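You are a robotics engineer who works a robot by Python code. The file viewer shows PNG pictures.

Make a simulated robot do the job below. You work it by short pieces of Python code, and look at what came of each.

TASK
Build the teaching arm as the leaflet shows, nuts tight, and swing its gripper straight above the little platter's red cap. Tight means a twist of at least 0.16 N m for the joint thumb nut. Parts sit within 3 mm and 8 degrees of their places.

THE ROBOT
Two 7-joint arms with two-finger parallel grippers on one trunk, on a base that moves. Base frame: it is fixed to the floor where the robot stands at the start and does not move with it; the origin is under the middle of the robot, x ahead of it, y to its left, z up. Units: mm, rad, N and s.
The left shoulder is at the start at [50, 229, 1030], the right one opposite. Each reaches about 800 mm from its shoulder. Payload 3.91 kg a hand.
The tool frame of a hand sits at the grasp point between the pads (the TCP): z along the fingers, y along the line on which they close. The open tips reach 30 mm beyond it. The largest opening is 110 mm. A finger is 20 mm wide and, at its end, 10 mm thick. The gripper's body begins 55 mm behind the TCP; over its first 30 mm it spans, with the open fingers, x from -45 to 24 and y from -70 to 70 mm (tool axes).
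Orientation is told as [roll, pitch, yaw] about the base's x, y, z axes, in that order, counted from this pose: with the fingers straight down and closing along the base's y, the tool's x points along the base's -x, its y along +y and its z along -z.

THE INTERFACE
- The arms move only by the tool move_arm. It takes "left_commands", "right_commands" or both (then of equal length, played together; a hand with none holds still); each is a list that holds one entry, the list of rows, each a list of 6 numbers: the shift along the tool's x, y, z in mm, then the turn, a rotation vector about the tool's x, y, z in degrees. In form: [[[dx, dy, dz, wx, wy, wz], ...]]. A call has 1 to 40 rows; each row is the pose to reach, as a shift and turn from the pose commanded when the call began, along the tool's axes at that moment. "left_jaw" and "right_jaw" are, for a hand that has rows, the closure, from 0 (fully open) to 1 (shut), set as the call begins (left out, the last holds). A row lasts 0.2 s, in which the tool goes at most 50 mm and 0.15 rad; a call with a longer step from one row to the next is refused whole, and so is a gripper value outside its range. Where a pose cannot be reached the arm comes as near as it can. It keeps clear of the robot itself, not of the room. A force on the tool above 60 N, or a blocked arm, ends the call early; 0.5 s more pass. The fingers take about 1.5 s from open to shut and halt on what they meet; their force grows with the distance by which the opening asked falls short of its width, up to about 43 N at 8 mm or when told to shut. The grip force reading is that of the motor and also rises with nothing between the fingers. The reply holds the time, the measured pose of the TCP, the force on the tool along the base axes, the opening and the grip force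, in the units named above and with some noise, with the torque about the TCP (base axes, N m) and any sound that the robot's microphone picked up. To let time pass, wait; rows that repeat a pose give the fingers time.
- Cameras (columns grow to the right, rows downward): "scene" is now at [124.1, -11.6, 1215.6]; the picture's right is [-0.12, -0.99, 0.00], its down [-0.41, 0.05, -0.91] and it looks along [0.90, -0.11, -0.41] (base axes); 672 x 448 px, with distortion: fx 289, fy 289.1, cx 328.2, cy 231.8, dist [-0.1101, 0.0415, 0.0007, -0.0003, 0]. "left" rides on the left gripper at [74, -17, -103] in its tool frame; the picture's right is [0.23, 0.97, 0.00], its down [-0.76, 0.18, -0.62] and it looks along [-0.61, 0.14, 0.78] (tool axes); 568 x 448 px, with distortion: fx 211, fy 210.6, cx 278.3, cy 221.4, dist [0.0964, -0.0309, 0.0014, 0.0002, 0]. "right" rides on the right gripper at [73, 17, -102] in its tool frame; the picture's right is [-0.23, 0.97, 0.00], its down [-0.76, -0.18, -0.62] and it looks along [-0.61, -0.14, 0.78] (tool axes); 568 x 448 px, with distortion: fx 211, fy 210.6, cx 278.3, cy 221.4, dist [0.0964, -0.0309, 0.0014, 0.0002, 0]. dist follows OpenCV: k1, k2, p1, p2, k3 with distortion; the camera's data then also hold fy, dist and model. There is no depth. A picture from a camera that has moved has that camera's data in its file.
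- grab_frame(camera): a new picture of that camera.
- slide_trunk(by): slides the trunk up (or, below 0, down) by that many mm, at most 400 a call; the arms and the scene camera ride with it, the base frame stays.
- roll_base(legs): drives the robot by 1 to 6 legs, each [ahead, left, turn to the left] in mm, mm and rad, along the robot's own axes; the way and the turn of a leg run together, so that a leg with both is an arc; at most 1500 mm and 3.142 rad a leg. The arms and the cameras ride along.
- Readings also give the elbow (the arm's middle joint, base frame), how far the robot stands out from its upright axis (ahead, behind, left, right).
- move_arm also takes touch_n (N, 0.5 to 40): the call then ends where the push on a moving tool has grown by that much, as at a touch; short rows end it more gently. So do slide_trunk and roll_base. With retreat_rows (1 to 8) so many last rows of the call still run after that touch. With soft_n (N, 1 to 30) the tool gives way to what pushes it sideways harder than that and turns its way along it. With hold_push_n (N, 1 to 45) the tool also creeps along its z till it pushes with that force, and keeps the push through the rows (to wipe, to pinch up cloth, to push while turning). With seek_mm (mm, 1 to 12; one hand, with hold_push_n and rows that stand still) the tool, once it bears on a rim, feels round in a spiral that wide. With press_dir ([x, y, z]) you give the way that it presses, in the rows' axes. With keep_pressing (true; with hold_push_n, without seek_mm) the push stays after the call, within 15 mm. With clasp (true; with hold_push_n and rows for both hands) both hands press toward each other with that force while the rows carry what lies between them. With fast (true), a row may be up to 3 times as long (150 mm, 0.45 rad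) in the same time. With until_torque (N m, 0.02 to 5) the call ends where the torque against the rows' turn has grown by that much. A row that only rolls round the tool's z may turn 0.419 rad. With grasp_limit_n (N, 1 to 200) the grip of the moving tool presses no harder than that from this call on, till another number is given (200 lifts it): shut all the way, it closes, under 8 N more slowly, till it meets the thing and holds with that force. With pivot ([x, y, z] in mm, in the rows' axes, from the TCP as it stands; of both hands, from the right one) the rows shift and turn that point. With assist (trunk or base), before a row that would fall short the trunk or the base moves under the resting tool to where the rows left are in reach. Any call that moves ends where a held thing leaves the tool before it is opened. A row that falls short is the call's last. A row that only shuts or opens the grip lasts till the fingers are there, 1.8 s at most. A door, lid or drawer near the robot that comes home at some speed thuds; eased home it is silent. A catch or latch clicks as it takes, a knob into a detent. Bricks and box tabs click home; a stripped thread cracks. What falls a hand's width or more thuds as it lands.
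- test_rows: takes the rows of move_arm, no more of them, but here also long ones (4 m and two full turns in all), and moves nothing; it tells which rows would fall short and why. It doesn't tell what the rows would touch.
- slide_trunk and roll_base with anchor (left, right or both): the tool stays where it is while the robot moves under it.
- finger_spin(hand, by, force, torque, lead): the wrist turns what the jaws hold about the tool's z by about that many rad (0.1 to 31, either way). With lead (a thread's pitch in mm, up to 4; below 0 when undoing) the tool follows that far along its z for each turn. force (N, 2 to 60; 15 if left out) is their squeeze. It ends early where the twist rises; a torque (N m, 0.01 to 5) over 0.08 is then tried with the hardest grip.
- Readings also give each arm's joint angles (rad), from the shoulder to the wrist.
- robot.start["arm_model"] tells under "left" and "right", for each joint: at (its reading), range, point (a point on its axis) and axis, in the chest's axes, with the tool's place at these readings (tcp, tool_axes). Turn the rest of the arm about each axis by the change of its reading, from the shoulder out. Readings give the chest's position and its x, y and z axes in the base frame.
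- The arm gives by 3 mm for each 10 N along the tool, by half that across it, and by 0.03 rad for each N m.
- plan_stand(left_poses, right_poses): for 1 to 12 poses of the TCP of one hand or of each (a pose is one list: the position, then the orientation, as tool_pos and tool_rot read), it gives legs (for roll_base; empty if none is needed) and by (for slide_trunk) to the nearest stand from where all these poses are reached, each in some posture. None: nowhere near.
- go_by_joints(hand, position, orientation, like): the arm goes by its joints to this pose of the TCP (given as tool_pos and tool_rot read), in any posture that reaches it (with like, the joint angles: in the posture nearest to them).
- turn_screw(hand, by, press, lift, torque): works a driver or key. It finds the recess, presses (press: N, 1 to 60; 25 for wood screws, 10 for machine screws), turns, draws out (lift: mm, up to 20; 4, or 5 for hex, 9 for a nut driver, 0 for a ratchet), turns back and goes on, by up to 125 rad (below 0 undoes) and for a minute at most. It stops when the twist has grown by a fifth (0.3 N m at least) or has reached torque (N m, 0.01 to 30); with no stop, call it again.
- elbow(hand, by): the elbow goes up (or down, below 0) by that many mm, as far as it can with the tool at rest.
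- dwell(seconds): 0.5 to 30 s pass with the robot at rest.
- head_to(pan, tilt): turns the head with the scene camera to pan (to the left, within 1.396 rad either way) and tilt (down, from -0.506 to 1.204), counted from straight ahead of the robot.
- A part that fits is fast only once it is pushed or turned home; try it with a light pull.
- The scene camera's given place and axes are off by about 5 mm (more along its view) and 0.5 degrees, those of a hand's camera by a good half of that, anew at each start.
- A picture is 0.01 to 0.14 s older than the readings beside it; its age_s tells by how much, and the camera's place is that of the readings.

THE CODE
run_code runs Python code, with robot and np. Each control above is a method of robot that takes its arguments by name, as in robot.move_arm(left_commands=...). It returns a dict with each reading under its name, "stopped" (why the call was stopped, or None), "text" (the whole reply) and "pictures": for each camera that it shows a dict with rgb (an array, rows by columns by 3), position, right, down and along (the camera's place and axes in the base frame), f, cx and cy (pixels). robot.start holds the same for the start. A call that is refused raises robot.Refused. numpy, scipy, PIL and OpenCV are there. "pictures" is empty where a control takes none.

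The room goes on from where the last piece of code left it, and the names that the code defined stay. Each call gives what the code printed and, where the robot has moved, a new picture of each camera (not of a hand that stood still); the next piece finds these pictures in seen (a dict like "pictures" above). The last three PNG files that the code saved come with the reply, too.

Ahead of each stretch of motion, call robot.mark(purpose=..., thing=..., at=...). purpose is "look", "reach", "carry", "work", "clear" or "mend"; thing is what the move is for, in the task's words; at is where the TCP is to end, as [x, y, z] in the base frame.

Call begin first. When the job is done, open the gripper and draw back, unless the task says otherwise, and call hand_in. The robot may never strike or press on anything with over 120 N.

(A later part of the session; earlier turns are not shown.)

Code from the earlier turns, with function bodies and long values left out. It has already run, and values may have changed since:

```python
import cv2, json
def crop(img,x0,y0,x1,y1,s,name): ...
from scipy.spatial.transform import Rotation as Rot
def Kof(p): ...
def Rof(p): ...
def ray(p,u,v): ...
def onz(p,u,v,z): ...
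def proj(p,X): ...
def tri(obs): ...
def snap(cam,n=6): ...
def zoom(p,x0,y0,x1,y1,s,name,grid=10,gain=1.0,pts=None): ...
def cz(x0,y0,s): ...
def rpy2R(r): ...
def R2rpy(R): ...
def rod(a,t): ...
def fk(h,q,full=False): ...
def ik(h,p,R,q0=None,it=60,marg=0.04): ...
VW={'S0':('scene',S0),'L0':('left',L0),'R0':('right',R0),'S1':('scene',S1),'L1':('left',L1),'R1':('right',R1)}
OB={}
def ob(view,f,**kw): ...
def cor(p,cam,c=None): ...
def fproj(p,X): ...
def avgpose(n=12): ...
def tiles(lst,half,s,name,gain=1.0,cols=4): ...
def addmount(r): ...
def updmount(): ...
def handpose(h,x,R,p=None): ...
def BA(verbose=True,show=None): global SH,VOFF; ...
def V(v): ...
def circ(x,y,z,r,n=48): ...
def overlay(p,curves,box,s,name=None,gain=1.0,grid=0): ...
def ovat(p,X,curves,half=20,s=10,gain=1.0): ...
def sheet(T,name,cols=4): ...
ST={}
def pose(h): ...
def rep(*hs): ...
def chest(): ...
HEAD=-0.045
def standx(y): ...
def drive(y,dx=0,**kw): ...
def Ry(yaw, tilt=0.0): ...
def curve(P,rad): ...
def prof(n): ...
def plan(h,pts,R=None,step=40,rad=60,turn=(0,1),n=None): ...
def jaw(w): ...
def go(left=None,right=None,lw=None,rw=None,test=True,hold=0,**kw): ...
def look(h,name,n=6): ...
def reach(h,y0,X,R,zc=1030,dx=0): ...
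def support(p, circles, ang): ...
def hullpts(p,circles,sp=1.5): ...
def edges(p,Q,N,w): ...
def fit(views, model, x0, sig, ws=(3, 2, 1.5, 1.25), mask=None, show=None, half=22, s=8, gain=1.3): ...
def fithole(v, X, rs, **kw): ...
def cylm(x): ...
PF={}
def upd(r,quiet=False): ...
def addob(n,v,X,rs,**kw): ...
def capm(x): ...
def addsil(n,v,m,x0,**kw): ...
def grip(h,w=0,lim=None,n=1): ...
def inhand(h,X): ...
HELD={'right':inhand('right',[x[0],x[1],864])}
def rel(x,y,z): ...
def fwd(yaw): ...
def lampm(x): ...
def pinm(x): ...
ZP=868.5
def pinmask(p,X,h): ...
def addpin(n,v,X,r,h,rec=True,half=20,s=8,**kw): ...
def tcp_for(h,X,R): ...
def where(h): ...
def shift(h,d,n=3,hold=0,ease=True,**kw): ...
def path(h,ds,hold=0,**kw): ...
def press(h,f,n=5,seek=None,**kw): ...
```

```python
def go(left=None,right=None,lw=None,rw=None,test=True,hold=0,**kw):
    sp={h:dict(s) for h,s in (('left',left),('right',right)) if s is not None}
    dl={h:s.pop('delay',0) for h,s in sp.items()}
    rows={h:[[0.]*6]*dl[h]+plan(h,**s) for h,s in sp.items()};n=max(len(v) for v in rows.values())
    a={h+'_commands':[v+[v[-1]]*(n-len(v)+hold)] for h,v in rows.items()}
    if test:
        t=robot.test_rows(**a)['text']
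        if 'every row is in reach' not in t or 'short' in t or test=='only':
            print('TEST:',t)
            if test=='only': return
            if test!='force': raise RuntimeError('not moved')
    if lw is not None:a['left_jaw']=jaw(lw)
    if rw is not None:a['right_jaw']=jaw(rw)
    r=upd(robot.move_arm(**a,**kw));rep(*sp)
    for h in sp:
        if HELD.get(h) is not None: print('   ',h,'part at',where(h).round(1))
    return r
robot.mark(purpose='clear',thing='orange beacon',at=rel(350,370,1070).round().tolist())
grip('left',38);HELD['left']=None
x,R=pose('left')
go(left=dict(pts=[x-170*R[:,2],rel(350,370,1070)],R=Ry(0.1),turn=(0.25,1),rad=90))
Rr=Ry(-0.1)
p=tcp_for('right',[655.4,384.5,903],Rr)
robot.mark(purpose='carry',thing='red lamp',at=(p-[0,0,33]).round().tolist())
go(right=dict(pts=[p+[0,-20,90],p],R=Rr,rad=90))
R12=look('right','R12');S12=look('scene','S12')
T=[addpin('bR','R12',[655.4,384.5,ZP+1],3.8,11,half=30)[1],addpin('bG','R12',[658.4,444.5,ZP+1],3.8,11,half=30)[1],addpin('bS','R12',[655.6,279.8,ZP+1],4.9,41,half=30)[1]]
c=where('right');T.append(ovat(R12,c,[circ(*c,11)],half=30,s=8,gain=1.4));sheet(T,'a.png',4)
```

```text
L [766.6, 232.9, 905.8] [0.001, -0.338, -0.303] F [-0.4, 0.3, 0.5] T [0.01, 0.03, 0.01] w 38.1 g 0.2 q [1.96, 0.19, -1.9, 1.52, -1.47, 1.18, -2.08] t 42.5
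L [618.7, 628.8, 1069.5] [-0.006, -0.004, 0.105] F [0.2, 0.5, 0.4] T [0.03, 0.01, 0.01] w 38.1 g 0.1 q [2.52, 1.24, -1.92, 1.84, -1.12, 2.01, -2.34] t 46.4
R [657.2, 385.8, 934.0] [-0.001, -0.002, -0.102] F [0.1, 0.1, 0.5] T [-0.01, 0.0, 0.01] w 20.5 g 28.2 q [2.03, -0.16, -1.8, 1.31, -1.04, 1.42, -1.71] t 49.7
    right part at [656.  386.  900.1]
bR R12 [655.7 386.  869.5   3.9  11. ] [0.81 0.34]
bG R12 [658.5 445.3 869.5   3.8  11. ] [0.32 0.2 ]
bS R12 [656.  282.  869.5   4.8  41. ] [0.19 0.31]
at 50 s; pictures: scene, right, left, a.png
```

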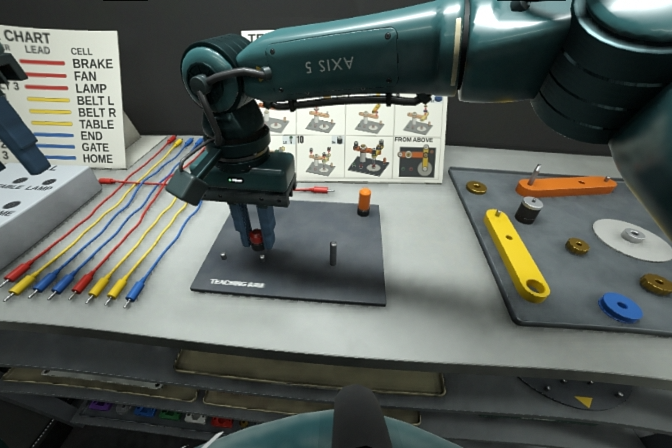

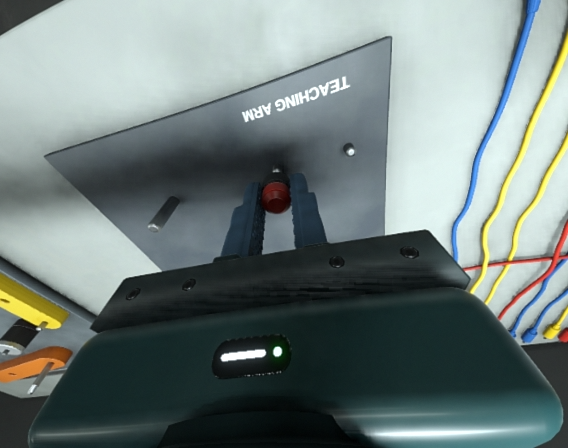

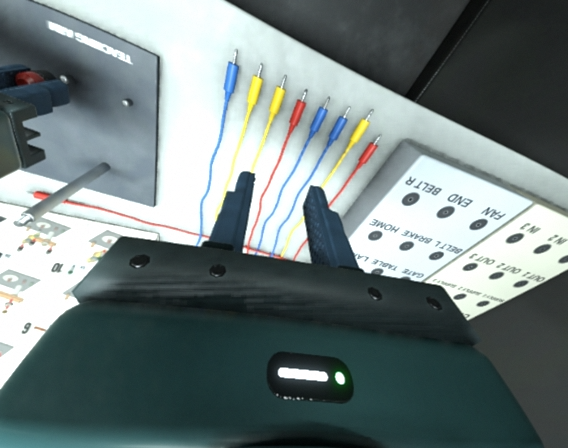

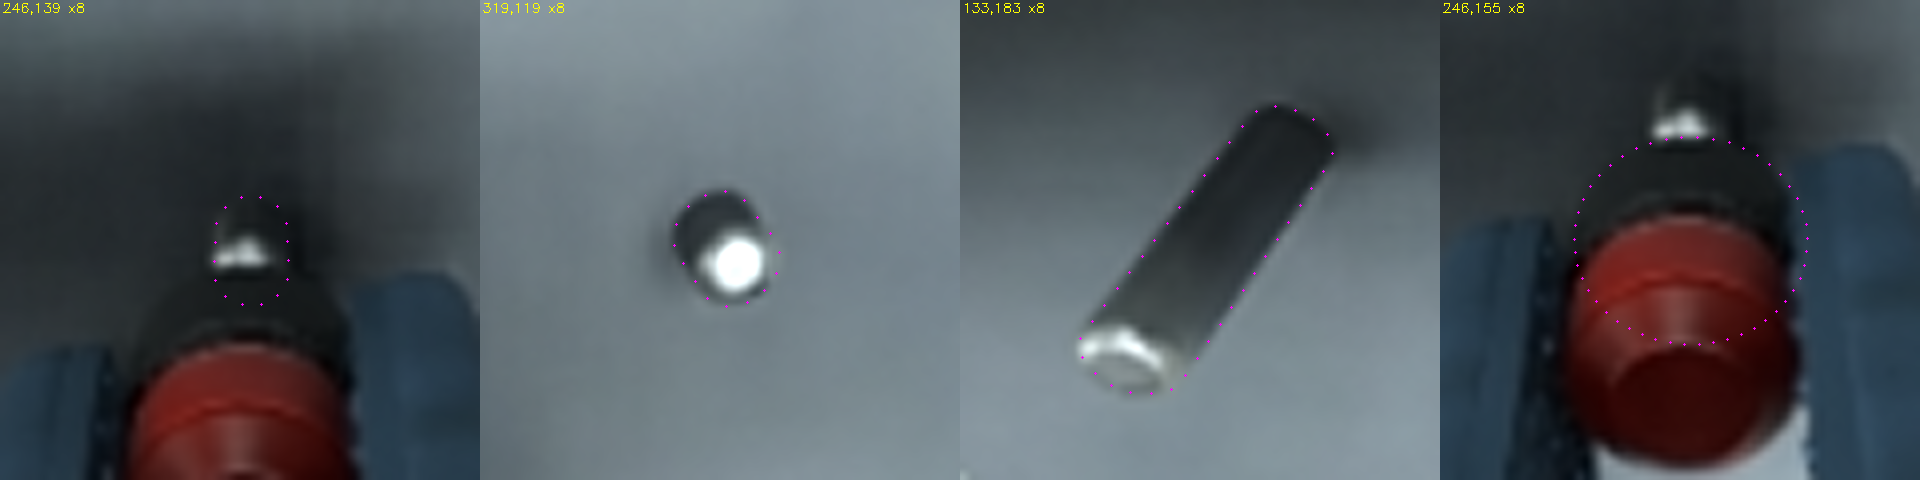

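```python
def lower_on(h,tg,ztop,zseat,touch=5,gap=4.5,step=2.5,maxerr=1.6):
    tg=np.array([tg[0],tg[1],0.]);w=where(h)
    if w[2]>ztop+gap+3: shift(h,tg+[0,0,ztop+gap]-w,n=int(np.clip((w[2]-ztop-gap)/8+1,3,8)))
    w=where(h);e=tg-w;e[2]=0;print('err',e.round(1))
    zs=np.arange(2,w[2]-zseat+4.5,step)
    ds=[e+[0,0,-z] for z in zs]
    if np.linalg.norm(e)>maxerr: ds=[e+[0,0,-0.5]]+ds
    return path(h,ds[:40],touch_n=touch)
robot.mark(purpose='work',thing='red lamp',at=[657,386,904])
r=lower_on('right',[655.5,385.9],880.5,870)
```

```text
R [656.8, 385.1, 921.9] [-0.001, -0.004, -0.102] F [0.4, 0.0, 0.1] T [-0.01, 0.01, 0.02] w 20.5 g 28.7 q [2.03, -0.17, -1.84, 1.32, -1.04, 1.38, -1.71] t 50.7
   part at [655.7 385.3 888. ]
err [-0.2  0.6  0. ]
!! stopped in row 6 (right hand): the force on the tool changed by as much as was asked; the commanded pose now lies on the row's line, as far along as the tool got ["stopped in row 6 (right hand): the force on the tool changed by as much as was asked; the commanded pose now lies on the row's line, as far along as the tool got"]
R [656.7, 385.4, 911.3] [-0.001, -0.004, -0.102] F [0.6, -0.6, -0.3] T [0.04, 0.0, 0.01] w 20.5 g 28.0 q [2.01, -0.17, -1.85, 1.34, -1.05, 1.36, -1.7] t 52.5
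   part at [655.6 385.6 877.4]
at 52 s; pictures: scene, right
```

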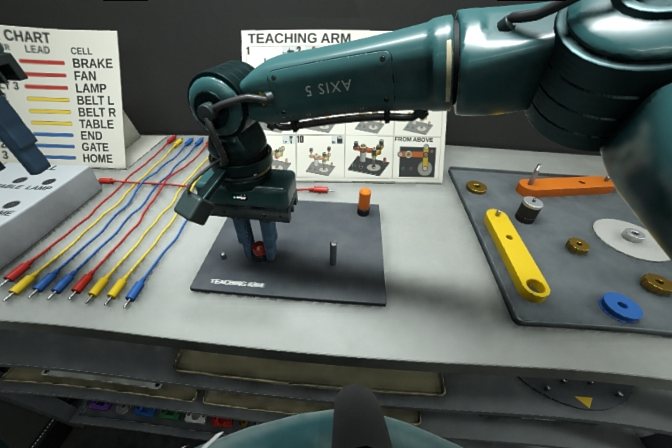

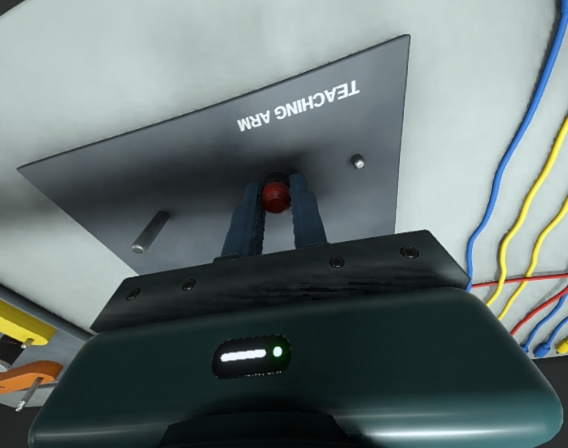

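```python
r=press('right',12,seek=3)
```

```text
!! stopped in row 5 (right hand): it sank and bears again, or is held from two sides; the commanded pose is now the measured one ['the right tool went since the first touch: [0.6, 0.0, -0.8]', 'heard: snap', 'stopped in row 5 (right hand): it sank and bears again, or is held from two sides; the commanded pose is now the measured one']
R [656.4, 383.9, 902.2] [-0.001, -0.002, -0.104] F [-1.4, -0.8, 0.3] T [-0.09, 0.08, -0.02] w 20.5 g 28.3 q [2.0, -0.17, -1.86, 1.34, -1.07, 1.35, -1.7] t 54.8
   part at [655.2 384.1 868.3]
at 55 s; pictures: scene, right
```

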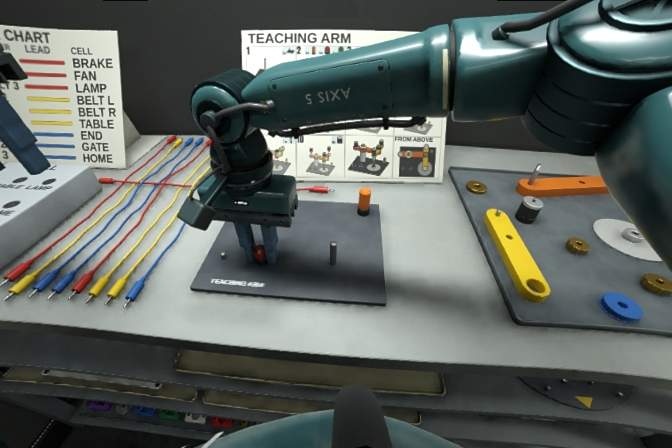

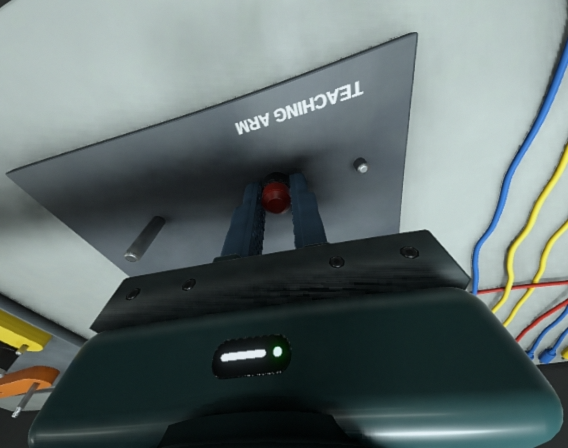

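```python
def look(h,name,n=6):
    p=snap(h,n)
    if h=='scene': VW[name]=(h,p)
    else:
        q=handpose(h,*pose(h),p);q['given']={k:p[k] for k in ('position','right','down','along')};q['q']=list(ST[h+'_joint angles']);VW[name]=(h,q)
    return V(name)
R13=look('right','R13');q=VW['R13'][1];print('given-tool',(q['given']['position']-q['position']).round(1),(Rot.from_matrix(Rof(q['given'])@Rof(q).T).as_rotvec()*1000).round(1))
T=[addpin('bG','R13',[658.4,444.5,ZP],3.8,11,half=30)[1],addpin('bS','R13',[655.6,279.8,ZP],4.9,41,half=30)[1]]
addpin('bG','R12',[658.4,444.5,ZP],3.8,11,half=30);addpin('bS','R12',[655.6,279.8,ZP],4.9,41,half=30)
c=where('right');T.append(ovat(R13,c,[circ(*c,11)],half=30,s=8,gain=1.8));sheet(T,'a.png',3)
shift('right',[0,0,2.0],n=2,hold=2)
```

```text
given-tool [-0.2  1.3  1.5] [ 0.9  3.1 -1.1]
bG R13 [657.5 443.5 868.5   3.9  11. ] [0.26 0.16]
bS R13 [654.6 279.9 868.5   4.8  41. ] [0.15 0.26]
bG R12 [658.9 445.4 868.5   3.8  11. ] [0.32 0.2 ]
bS R12 [656.4 281.2 868.5   4.8  41. ] [0.19 0.32]
R [656.4, 384.0, 902.2] [-0.003, -0.002, -0.104] F [-3.1, -2.5, -4.8] T [0.02, 0.01, -0.04] w 20.4 g 28.2 q [2.0, -0.17, -1.86, 1.34, -1.07, 1.35, -1.7] t 55.6
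   part at [655.2 384.2 868.3]
at 56 s; pictures: scene, a.png
```

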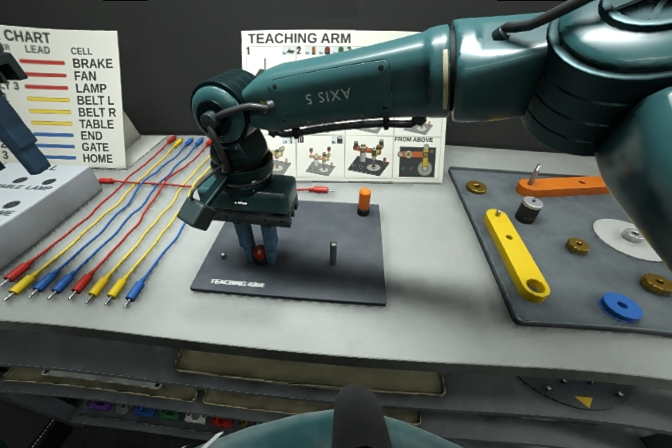

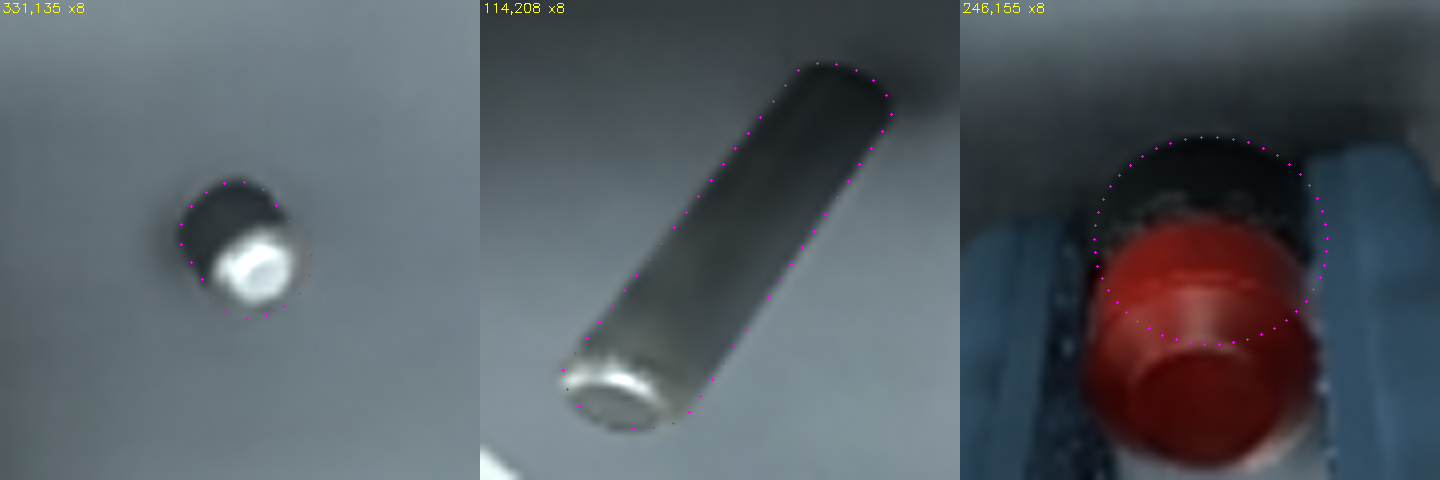

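```python
S13=look('scene','S13')
def imshift(a,b,box):
    x0,y0,x1,y1=box;A=cv2.cvtColor(a['rgb'].astype(np.float32),cv2.COLOR_RGB2GRAY);B=cv2.cvtColor(b['rgb'].astype(np.float32),cv2.COLOR_RGB2GRAY)
    W=np.array([[1,0,x0],[0,1,y0]],np.float32)
    cc,W=cv2.findTransformECC(A[y0:y1,x0:x1],B,W,cv2.MOTION_TRANSLATION,(3,100,1e-5),None,1);return (W[:,2]-[x0,y0]).round(2),round(cc,3)
for n,box in dict(FL=(180,275,215,298),FR=(365,285,395,312),shaft=(322,236,345,268),beacon=(352,182,376,218),tray=(505,305,535,330),yel=(520,272,555,305),leads=(60,275,130,305)).items(): print(n,imshift(V('S12'),S13,box),imshift(V('S7'),V('S12'),box))
print(V('S12')['position'],S13['position'])
for a in ('R12','R13'):
    p=V(a);print(a,[onz(p,*uv,862).round(1) for uv in ([(467,270)] if a=='R12' else [(468,283)])])
```

```text
FL (array([ 0.01, -0.21]), 0.991) (array([0.48, 0.93]), 0.986)
FR (array([ 0.27, -0.26]), 0.987) (array([0.2 , 0.26]), 0.756)
shaft (array([-0.01, -0.22]), 0.997) (array([0.03, 1.12]), 0.818)
beacon (array([ 0.05, -0.41]), 0.994) (array([-2.04,  0.27]), 0.738)
tray (array([ 0.21, -0.24]), 0.99) (array([-0.97,  0.49]), 0.881)
yel (array([ 0.16, -0.32]), 0.995) (array([-0.46,  0.72]), 0.969)
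leads (array([-0.18, -0.31]), 0.984) (array([0.75, 0.73]), 0.898)
[ 367.63767002  277.47018387 1187.06109247] [ 367.6379827   277.37047542 1186.46116827]
R12 [array([869.2, 563.9, 862. ])]
R13 [array([842.7, 539.5, 862. ])]
at 56 s; pictures: none, as the robot has not moved
```

```python
def relat(y0,X,dx=0):
    # where a point must be now (base frame) so that it is X after driving to the stand y0
    c,R=chest();Rc=Rot.from_euler('z',HEAD).as_matrix();d=Rc.T@(np.array(X,float)-[standx(y0)+dx,y0,0]);p=c+R@np.array([d[0],d[1],0]);p[2]=X[2];return p
robot.mark(purpose='clear',thing='red lamp',at=[657,384,1010])
grip('right',38);HELD['right']=None
robot.mark(purpose='reach',thing='green lamp',at=[614,-462,898])
x,R=pose('right')
go(right=dict(pts=[x+[0,0,115],relat(-130,[614,-462,1015])],R=Ry(-1.45),turn=(0.35,1)))
drive(-130)
go(right=dict(pts=[[614.3,-462.5,945]],R=Ry(-1.45)))
R14=look('right','R14');S14=look('scene','S14')
def gt(v): 
    q=VW[v][1];print(v,'given-tool',(q['given']['position']-q['position']).round(1),(Rot.from_matrix(Rof(q['given'])@Rof(q).T).as_rotvec()*1000).round(1))
gt('R14')
x,sd,t=fit([R14],lampm,[614.3,-462.5,864,11,29],[5,5,.05,.3,.5],half=30,s=8);print(x.round(1),sd.round(1));sheet(t,'a.png',1)
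```

```text
R [656.5, 383.9, 902.3] [-0.001, 0.001, -0.107] F [1.0, 0.7, 0.0] T [0.0, 0.01, 0.01] w 37.9 g 0.0 q [2.0, -0.17, -1.86, 1.34, -1.07, 1.35, -1.7] t 56.6
R [637.2, -57.9, 1016.2] [0.008, 0.002, -1.451] F [-0.4, 0.6, -0.2] T [-0.01, 0.02, 0.02] w 37.9 g 0.0 q [2.46, 1.07, -2.1, 1.84, -1.12, 1.72, -1.04] t 60.6
base [229.9, -129.4, 1030.1] [0.9985, -0.0549, -0.0001]
R [611.3, -463.9, 947.5] [-0.003, -0.003, -1.447] F [0.3, 0.3, 0.9] T [0.01, -0.01, 0.0] w 37.9 g 0.1 q [2.33, 1.12, -2.14, 1.95, -1.23, 1.59, -1.01] t 65.4
R14 given-tool [1.8 3.1 0.6] [ 3.   1.7 -0.2]
[ 613.2 -464.3  864.    10.9   29. ] [0.1 0.2 0.  0.1 0.4]
at 65 s; pictures: scene, right, left, a.png
```

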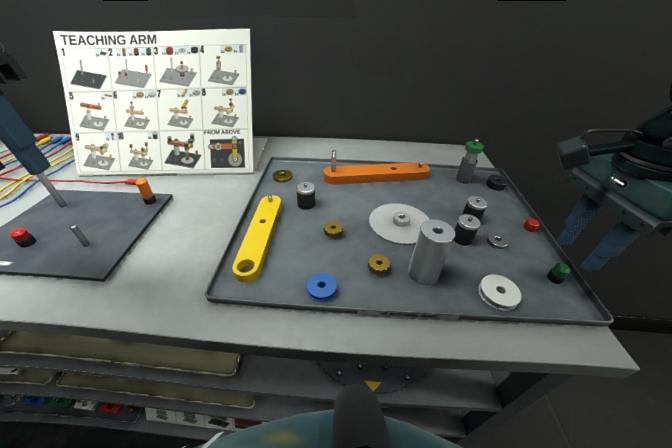

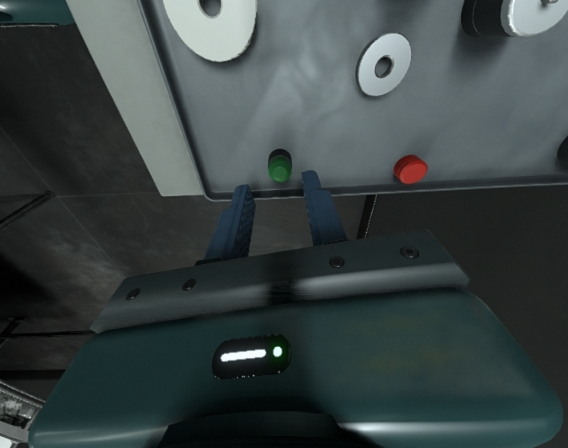

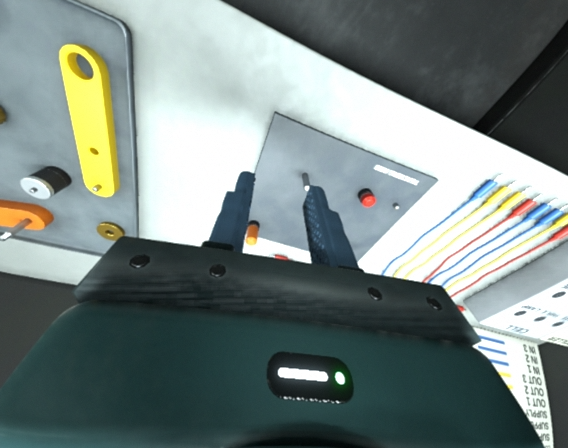

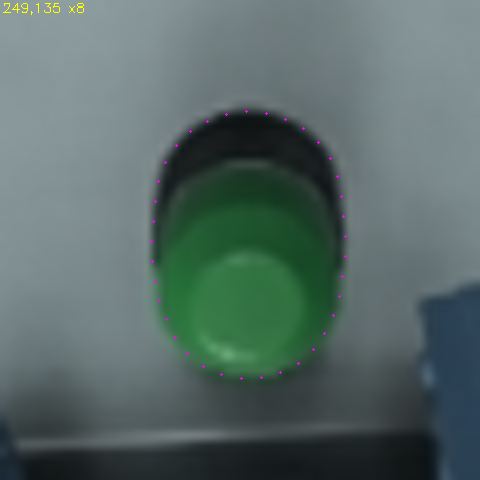

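```python
go(right=dict(pts=[[613.2,-464.3,897.5]],step=20))
grip('right',0,30)
R15=look('right','R15');gt('R15')
x,sd,t=fit([R15],lampm,[613,-464.3,864,10.9,29],[5,5,.05,.3,.5],half=30,s=8,mask=lambda iv,gi,Q,N:np.abs(N[:,0])<0.8);print(x.round(1),sd.round(1));sheet(t,'a.png',1)
HELD['right']=inhand('right',[x[0],x[1],864]);print(HELD)
```

```text
R [615.4, -461.2, 896.7] [-0.003, -0.001, -1.447] F [0.6, -0.3, 0.0] T [-0.03, 0.0, 0.0] w 37.9 g 0.2 q [2.22, 1.13, -2.17, 1.98, -1.32, 1.48, -0.99] t 66.6
R [615.5, -461.2, 896.7] [-0.003, -0.001, -1.447] F [0.2, 0.3, -0.4] T [0.05, 0.01, 0.0] w 20.8 g 25.4 q [2.22, 1.13, -2.17, 1.98, -1.32, 1.48, -0.99] t 68.0
R15 given-tool [1.4 2.7 0.2] [ 0.5 -0.2 -1.6]
[ 615.6 -462.9  864.    10.7   28.7] [0.2 0.2 0.  0.2 0.4]
{'right': array([-1.67308528e+00, -1.64210149e-02,  3.27018859e+01]), 'left': None}
at 68 s; pictures: scene, right, a.png
```

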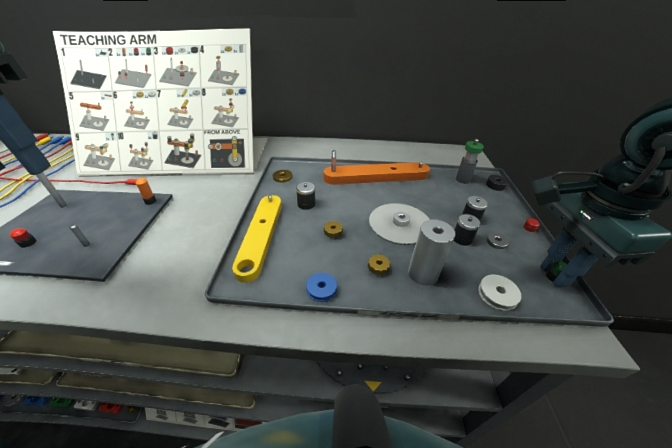

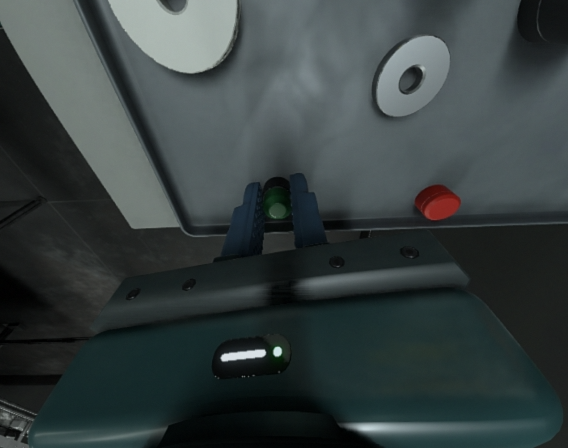

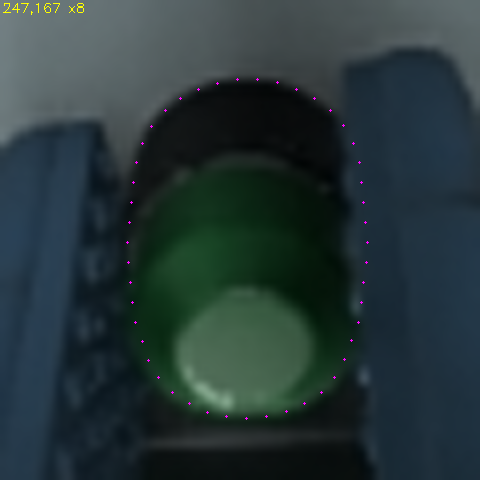

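```python
Rr=Ry(-0.1);p=tcp_for('right',[658.4,444.5,907],Rr)
robot.mark(purpose='carry',thing='green lamp',at=(p-[0,0,38]).round().tolist())
x,R=pose('right')
go(right=dict(pts=[x+[0,0,135],relat(335,[p[0]-10,p[1],1025])],R=Rr,turn=(0.25,1)))
drive(335)
go(right=dict(pts=[p],R=Rr))
R16=look('right','R16');S16=look('scene','S16');gt('R16')
T=[addpin('bG','R16',[658.4,444.5,ZP],3.8,11,half=30)[1],addpin('bS','R16',[655.6,279.8,ZP],4.9,41,half=30)[1]]
x,sd,t=fit([R16],lampm,[655.3,384.3,ZP,10.9,29],[5,5,.05,.3,.5],half=30,s=8);print('red',x.round(1));T+=t
c=where('right');T.append(ovat(R16,c,[circ(*c,11)],half=30,s=8,gain=1.8));sheet(T,'a.png',4)
```

```text
R [628.9, -24.2, 1023.3] [-0.004, -0.001, -0.103] F [-0.2, 0.1, 0.4] T [0.0, 0.0, -0.02] w 20.8 g 24.8 q [2.13, -0.16, -1.66, 1.19, -1.0, 1.62, -1.75] t 71.9
    right part at [630.6 -24.5 990.6]
base [244.0, 331.5, 1029.1] [0.9996, -0.0289, 0.0001]
R [656.4, 443.4, 938.6] [0.002, 0.002, -0.1] F [0.5, 0.1, -0.2] T [0.02, -0.01, -0.01] w 20.8 g 25.1 q [1.99, -0.14, -1.75, 1.28, -1.1, 1.47, -1.71] t 77.5
    right part at [658.  443.3 905.9]
R16 given-tool [-1.4 -0.4  1.1] [-0.9 -1.3 -2. ]
bG R16 [662.  443.4 868.5   3.9  11. ] [0.43 0.42]
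bS R16 [654.5 280.7 868.5   4.8  41. ] [0.15 0.36]
red [654.6 385.3 868.5  10.8  28.4]
at 77 s; pictures: scene, right, left, a.png
```

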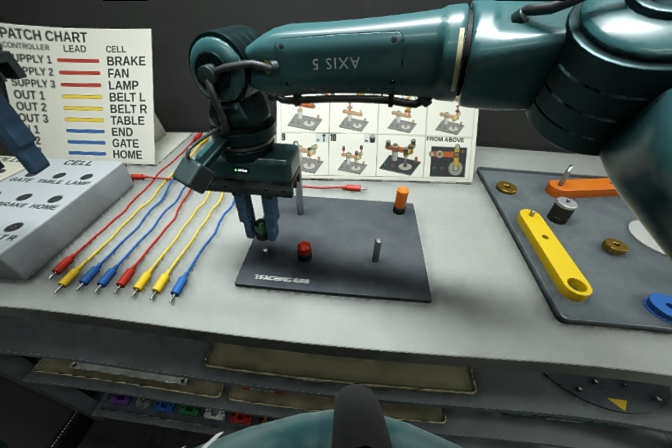

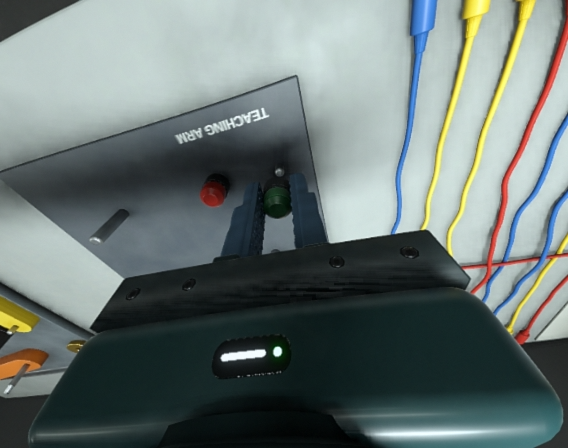

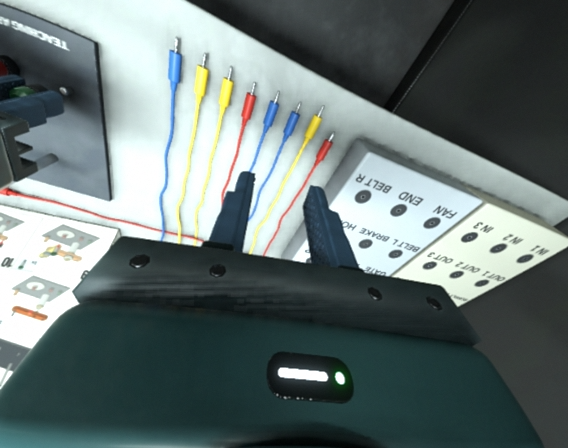

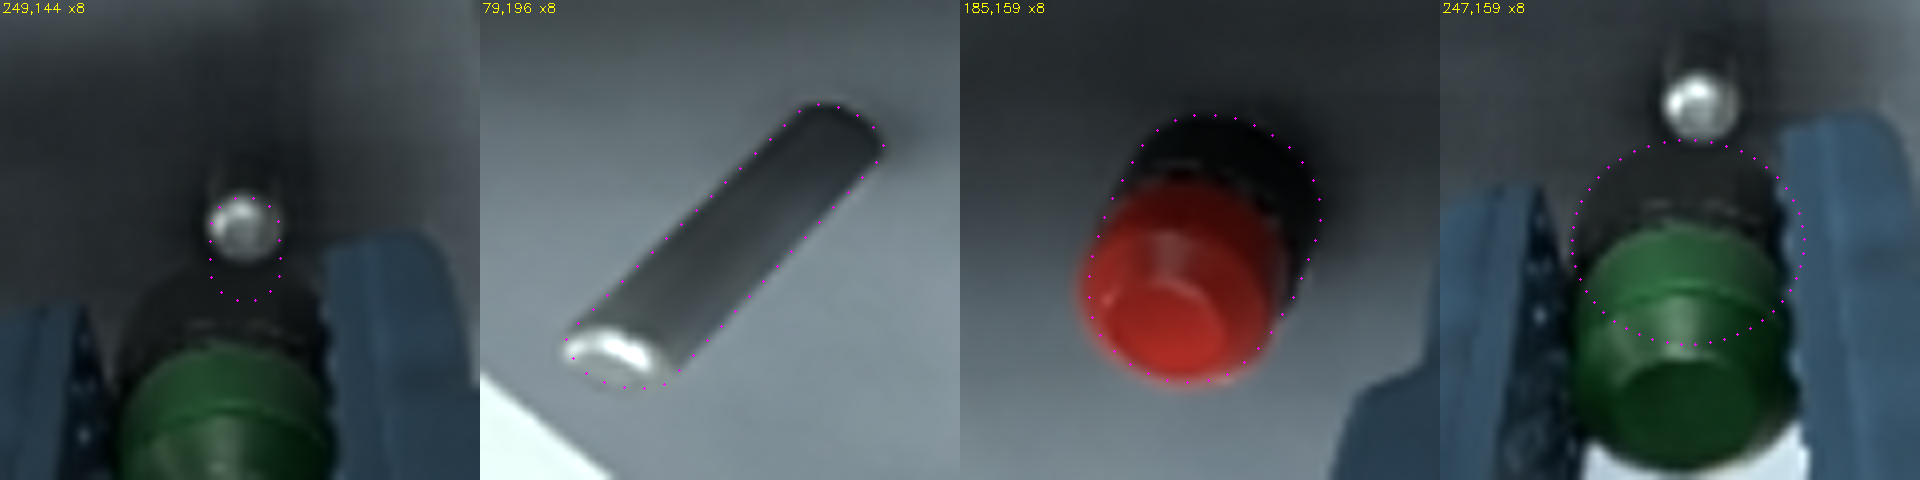

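```python
OB['bG'].pop('R16');pg=onz(R16,279.0,172.1,878);print(pg,onz(V('R12'),319+256/8-.5,119+265/8-.5,878))
robot.mark(purpose='work',thing='green lamp',at=[656,444,901])
r=lower_on('right',pg,879,868.3)
```

```text
[657.70636388 444.7301485  878.        ] [658.88217858 445.37318131 878.        ]
R [656.4, 444.4, 918.4] [0.0, 0.002, -0.1] F [-0.3, -0.3, -0.5] T [0.05, 0.0, 0.0] w 20.8 g 25.3 q [1.96, -0.15, -1.77, 1.3, -1.13, 1.44, -1.69] t 78.3
   part at [658.  444.2 885.7]
err [-0.3  0.5  0. ]
!! stopped in row 5 (right hand): the force on the tool changed by as much as was asked; the commanded pose now lies on the row's line, as far along as the tool got ["stopped in row 5 (right hand): the force on the tool changed by as much as was asked; the commanded pose now lies on the row's line, as far along as the tool got"]
R [655.7, 445.2, 911.1] [0.0, 0.002, -0.1] F [1.0, -0.9, -0.6] T [-0.04, 0.04, 0.0] w 20.8 g 24.9 q [1.94, -0.15, -1.78, 1.3, -1.14, 1.43, -1.69] t 79.9
   part at [657.3 445.  878.4]
at 80 s; pictures: scene, right
```

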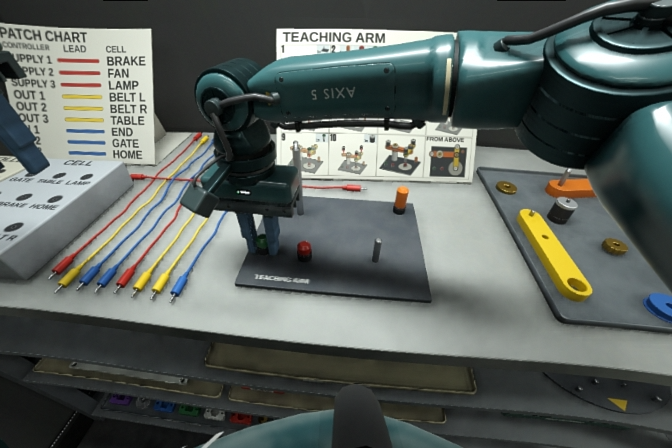

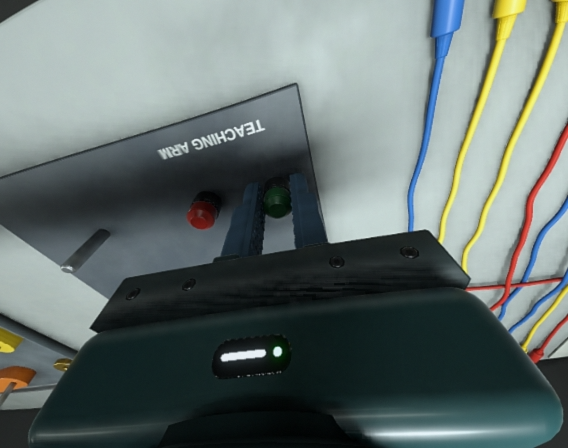

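```python
r=press('right',12,seek=3)
if 'snap' in r['text'] and where('right')[2]<870.5: shift('right',[0,0,1.7],n=2,hold=2)
```

```text
!! stopped in row 5 (right hand): it sank and bears again, or is held from two sides; the commanded pose is now the measured one ['the right tool went since the first touch: [0.0, -0.4, -0.8]', 'heard: snap', 'stopped in row 5 (right hand): it sank and bears again, or is held from two sides; the commanded pose is now the measured one']
R [656.3, 444.3, 902.3] [0.003, -0.003, -0.1] F [-0.9, -0.4, -0.5] T [0.0, 0.0, -0.02] w 20.8 g 25.6 q [1.93, -0.15, -1.79, 1.31, -1.16, 1.41, -1.68] t 81.9
   part at [658.1 444.2 869.6]
R [656.4, 444.3, 902.3] [0.003, -0.003, -0.1] F [0.5, -0.2, -2.6] T [-0.02, 0.01, 0.0] w 20.8 g 24.5 q [1.93, -0.15, -1.79, 1.31, -1.16, 1.41, -1.68] t 82.8
   part at [658.2 444.2 869.6]
at 83 s; pictures: scene, right
```

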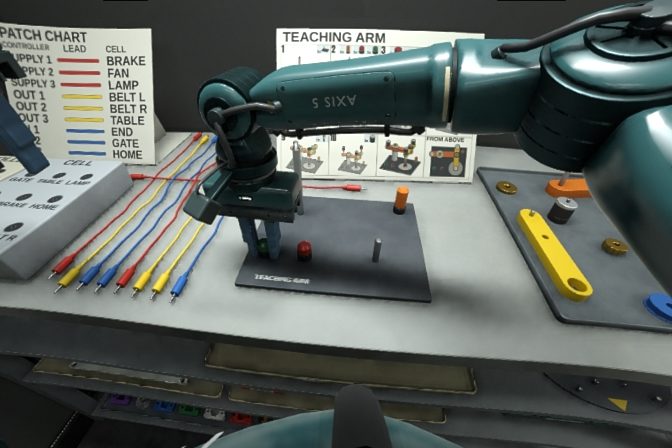

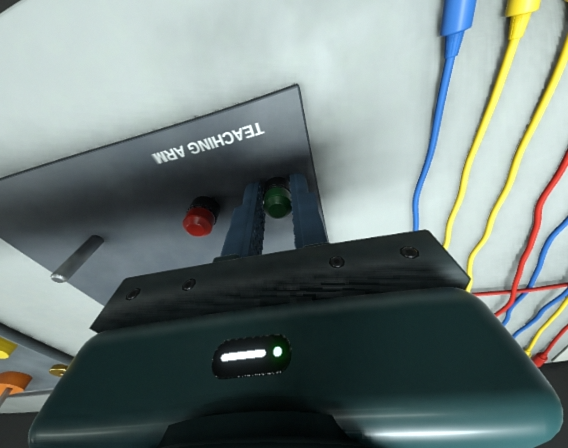

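```python
R3=V('R3');R4=V('R4');L6=V('L6');L7=V('L7')
def line(a,b,n=40): return np.linspace(a,b,n)
zoom(V('L7'),90,130,230,260,8,'a.png',10,gain=1.8)
zoom(V('R4'),440,100,568,200,8,'b.png',10,gain=2.2)
def platm(x):
    X,Y,z0,r,t,rh,h=x;return [[(X,Y,z0,r),(X,Y,z0+t,r)],[(X,Y,z0+t,rh),(X,Y,z0+h-.8,rh),(X,Y,z0+h,rh-.8)]]
vs=['S14','S1','L2','R1','R2','R9']
x,sd,t=fit([V(v) for v in vs],platm,[734.5,-245.6,864,52,3,13,14],[3,3,.3,3,2,1,2],half=45,s=5,gain=1.0);print(x.round(1),sd.round(1));sheet(t,'c.png',3);PF['plat']=x
```

```text
[ 734.7 -245.3  865.1   54.6    1.4   13.8   13.2] [0.1 0.1 0.2 0.1 0.3 0.1 0.3]
at 83 s; pictures: a.png, b.png, c.png
```

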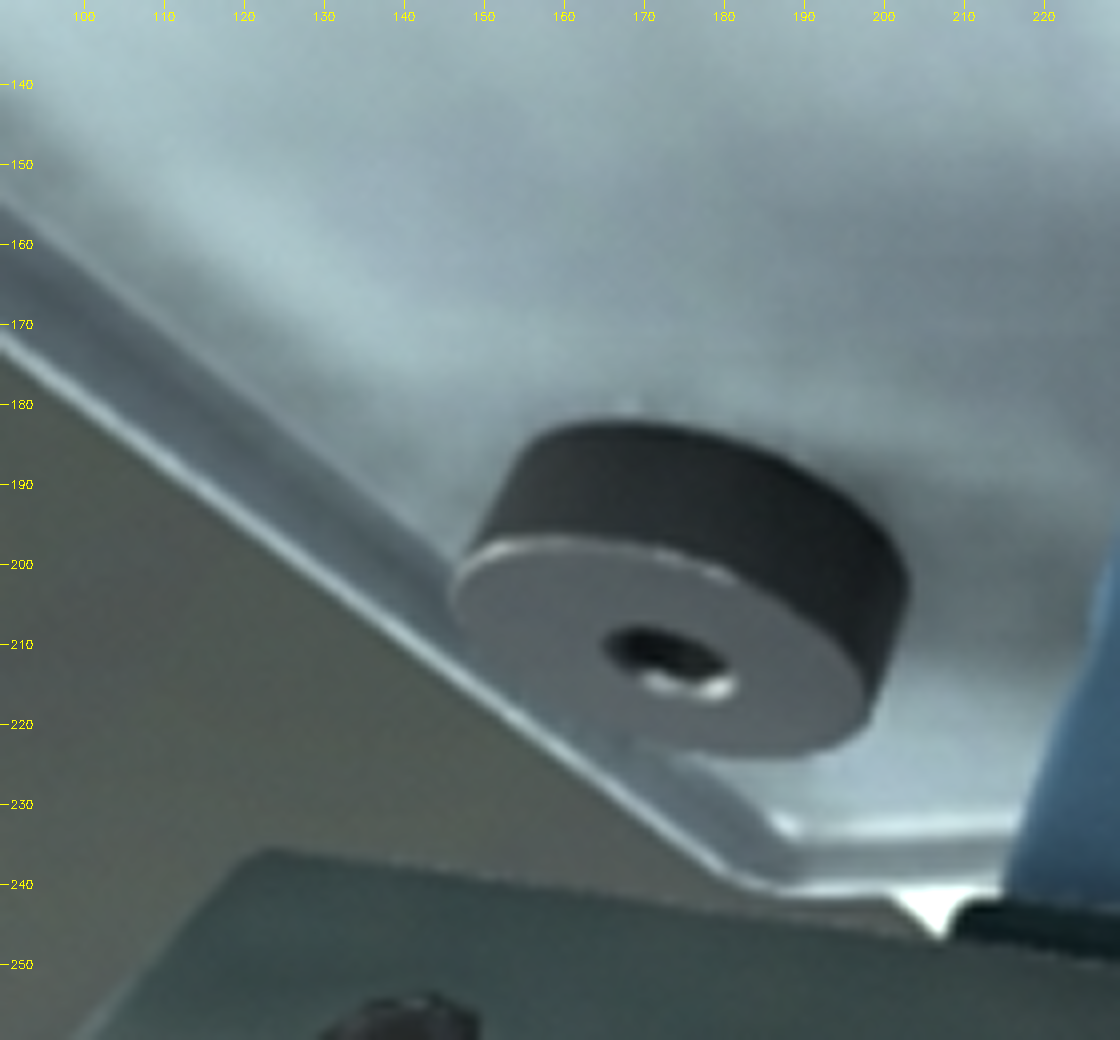

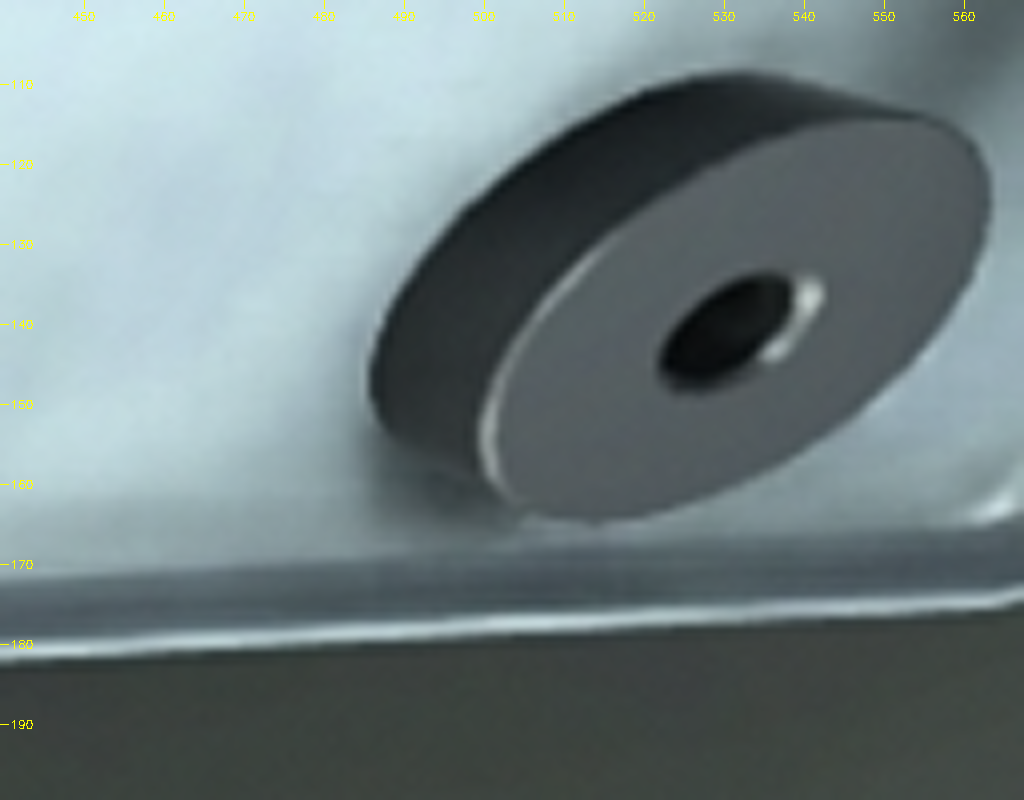

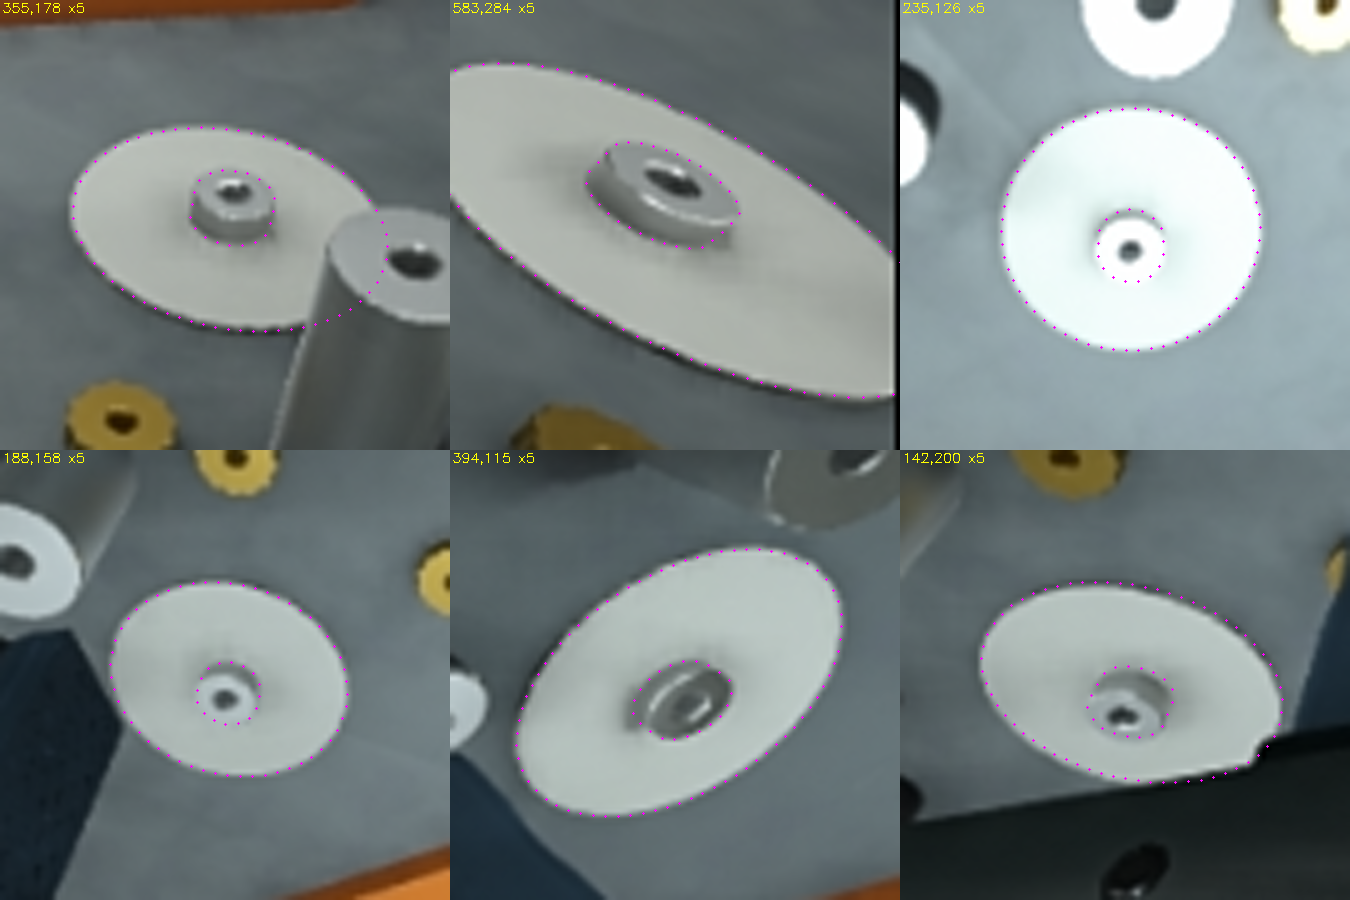

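```python
print('rim foot',[onz(L7,*uv,864).round(1) for uv in [(90,155),(146,200),(188,233),(215,232)]],[onz(R4,*uv,864).round(1) for uv in [(442,171.5),(500,168),(555,165.5)]])
for z in (870,872,874,876): print(z,'rim top',[onz(L7,*uv,z).round(1)[:2] for uv in [(90,172),(160,223),(205,240.5)]],[onz(R4,*uv,z).round(1)[:2] for uv in [(442,181),(500,178)]],onz(V('R3'),*(190,118),z).round(1)[:2])
SP=np.array([871.5,-476.8,0])
for y0 in (-150,-200,-250):
  for dx in (0,15):
    for yaw,tl in ((-1.0,0.0),(-1.0,0.25),(-1.0,0.35),(-1.1,0.3)):
        R=Ry(yaw,tl);G=SP+[0,0,869]-30*R[:,2]
        e,q=reach('right',y0,G,R,dx=dx);e2,q2=reach('right',y0,G-70*R[:,2],R,dx=dx);print(y0,dx,yaw,tl,e,q[3],e2,q2[3])
print(reach('left',-200,[735,-245,898],Ry(0)),reach('left',-230,[735,-245,1000],Ry(0)))
```

```text
rim foot [array([ 819.1, -505.3,  864. ]), array([ 869., -508.,  864.]), array([ 930. , -509.8,  864. ]), array([ 932.8, -477.2,  864. ])] [array([ 824.7, -504.1,  864. ]), array([ 873.8, -506.8,  864. ]), array([ 920.6, -509.7,  864. ])]
870 rim top [array([ 827.8, -512.7]), array([ 897.3, -515.8]), array([ 939.6, -492.4])] [array([ 823.7, -510.7]), array([ 872.8, -513.7])] [ 751.8 -502.6]
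872 rim top [array([ 826.4, -509.5]), array([ 894.6, -512.5]), array([ 936.1, -489.5])] [array([ 822.2, -509.5]), array([ 870.8, -512.4])] [ 751.6 -501.8]
874 rim top [array([ 825. , -506.2]), array([ 891.9, -509.2]), array([ 932.5, -486.6])] [array([ 820.6, -508.2]), array([ 868.7, -511.1])] [ 751.3 -500.9]
876 rim top [array([ 823.7, -503. ]), array([ 889.2, -505.9]), array([ 929. , -483.8])] [array([ 819.1, -507. ]), array([ 866.6, -509.8])] [ 751.1 -500.1]
-150 0 -1.0 0.0 0.8 0.13 14.8 0.09
-150 0 -1.0 0.25 0.1 0.8 0.0 0.81
-150 0 -1.0 0.35 0.0 0.92 0.1 0.96
-150 0 -1.1 0.3 0.1 0.82 0.0 0.82
-150 15 -1.0 0.0 0.3 0.56 0.2 0.33
-150 15 -1.0 0.25 0.0 0.94 0.1 0.94
-150 15 -1.0 0.35 0.2 1.04 0.0 1.07
-150 15 -1.1 0.3 0.0 0.95 0.1 0.95
-200 0 -1.0 0.0 0.3 0.33 10.1 0.07
-200 0 -1.0 0.25 0.0 0.8 0.2 0.8
-200 0 -1.0 0.35 0.0 0.91 0.1 0.93
-200 0 -1.1 0.3 0.0 0.81 0.0 0.8
-200 15 -1.0 0.0 0.1 0.61 0.0 0.42
-200 15 -1.0 0.25 0.3 0.94 0.1 0.93
-200 15 -1.0 0.35 0.1 1.03 0.0 1.05
-200 15 -1.1 0.3 0.0 0.94 0.1 0.93
-250 0 -1.0 0.0 0.3 0.31 11.4 0.07
-250 0 -1.0 0.25 0.0 0.76 0.3 0.74
-250 0 -1.0 0.35 0.0 0.86 0.2 0.87
-250 0 -1.1 0.3 0.1 0.75 0.0 0.72
-250 15 -1.0 0.0 0.1 0.6 0.0 0.41
-250 15 -1.0 0.25 0.3 0.9 0.1 0.88
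-250 15 -1.0 0.35 0.2 0.98 0.0 0.99
-250 15 -1.1 0.3 0.0 0.89 0.1 0.87
(np.float64(0.1), [1.87, 0.07, -1.85, 1.2, -1.2, 1.45, -2.03]) (np.float64(0.0), [2.02, 0.13, -1.77, 1.15, -1.11, 1.64, -2.1])
at 83 s; pictures: none, as the robot has not moved
```

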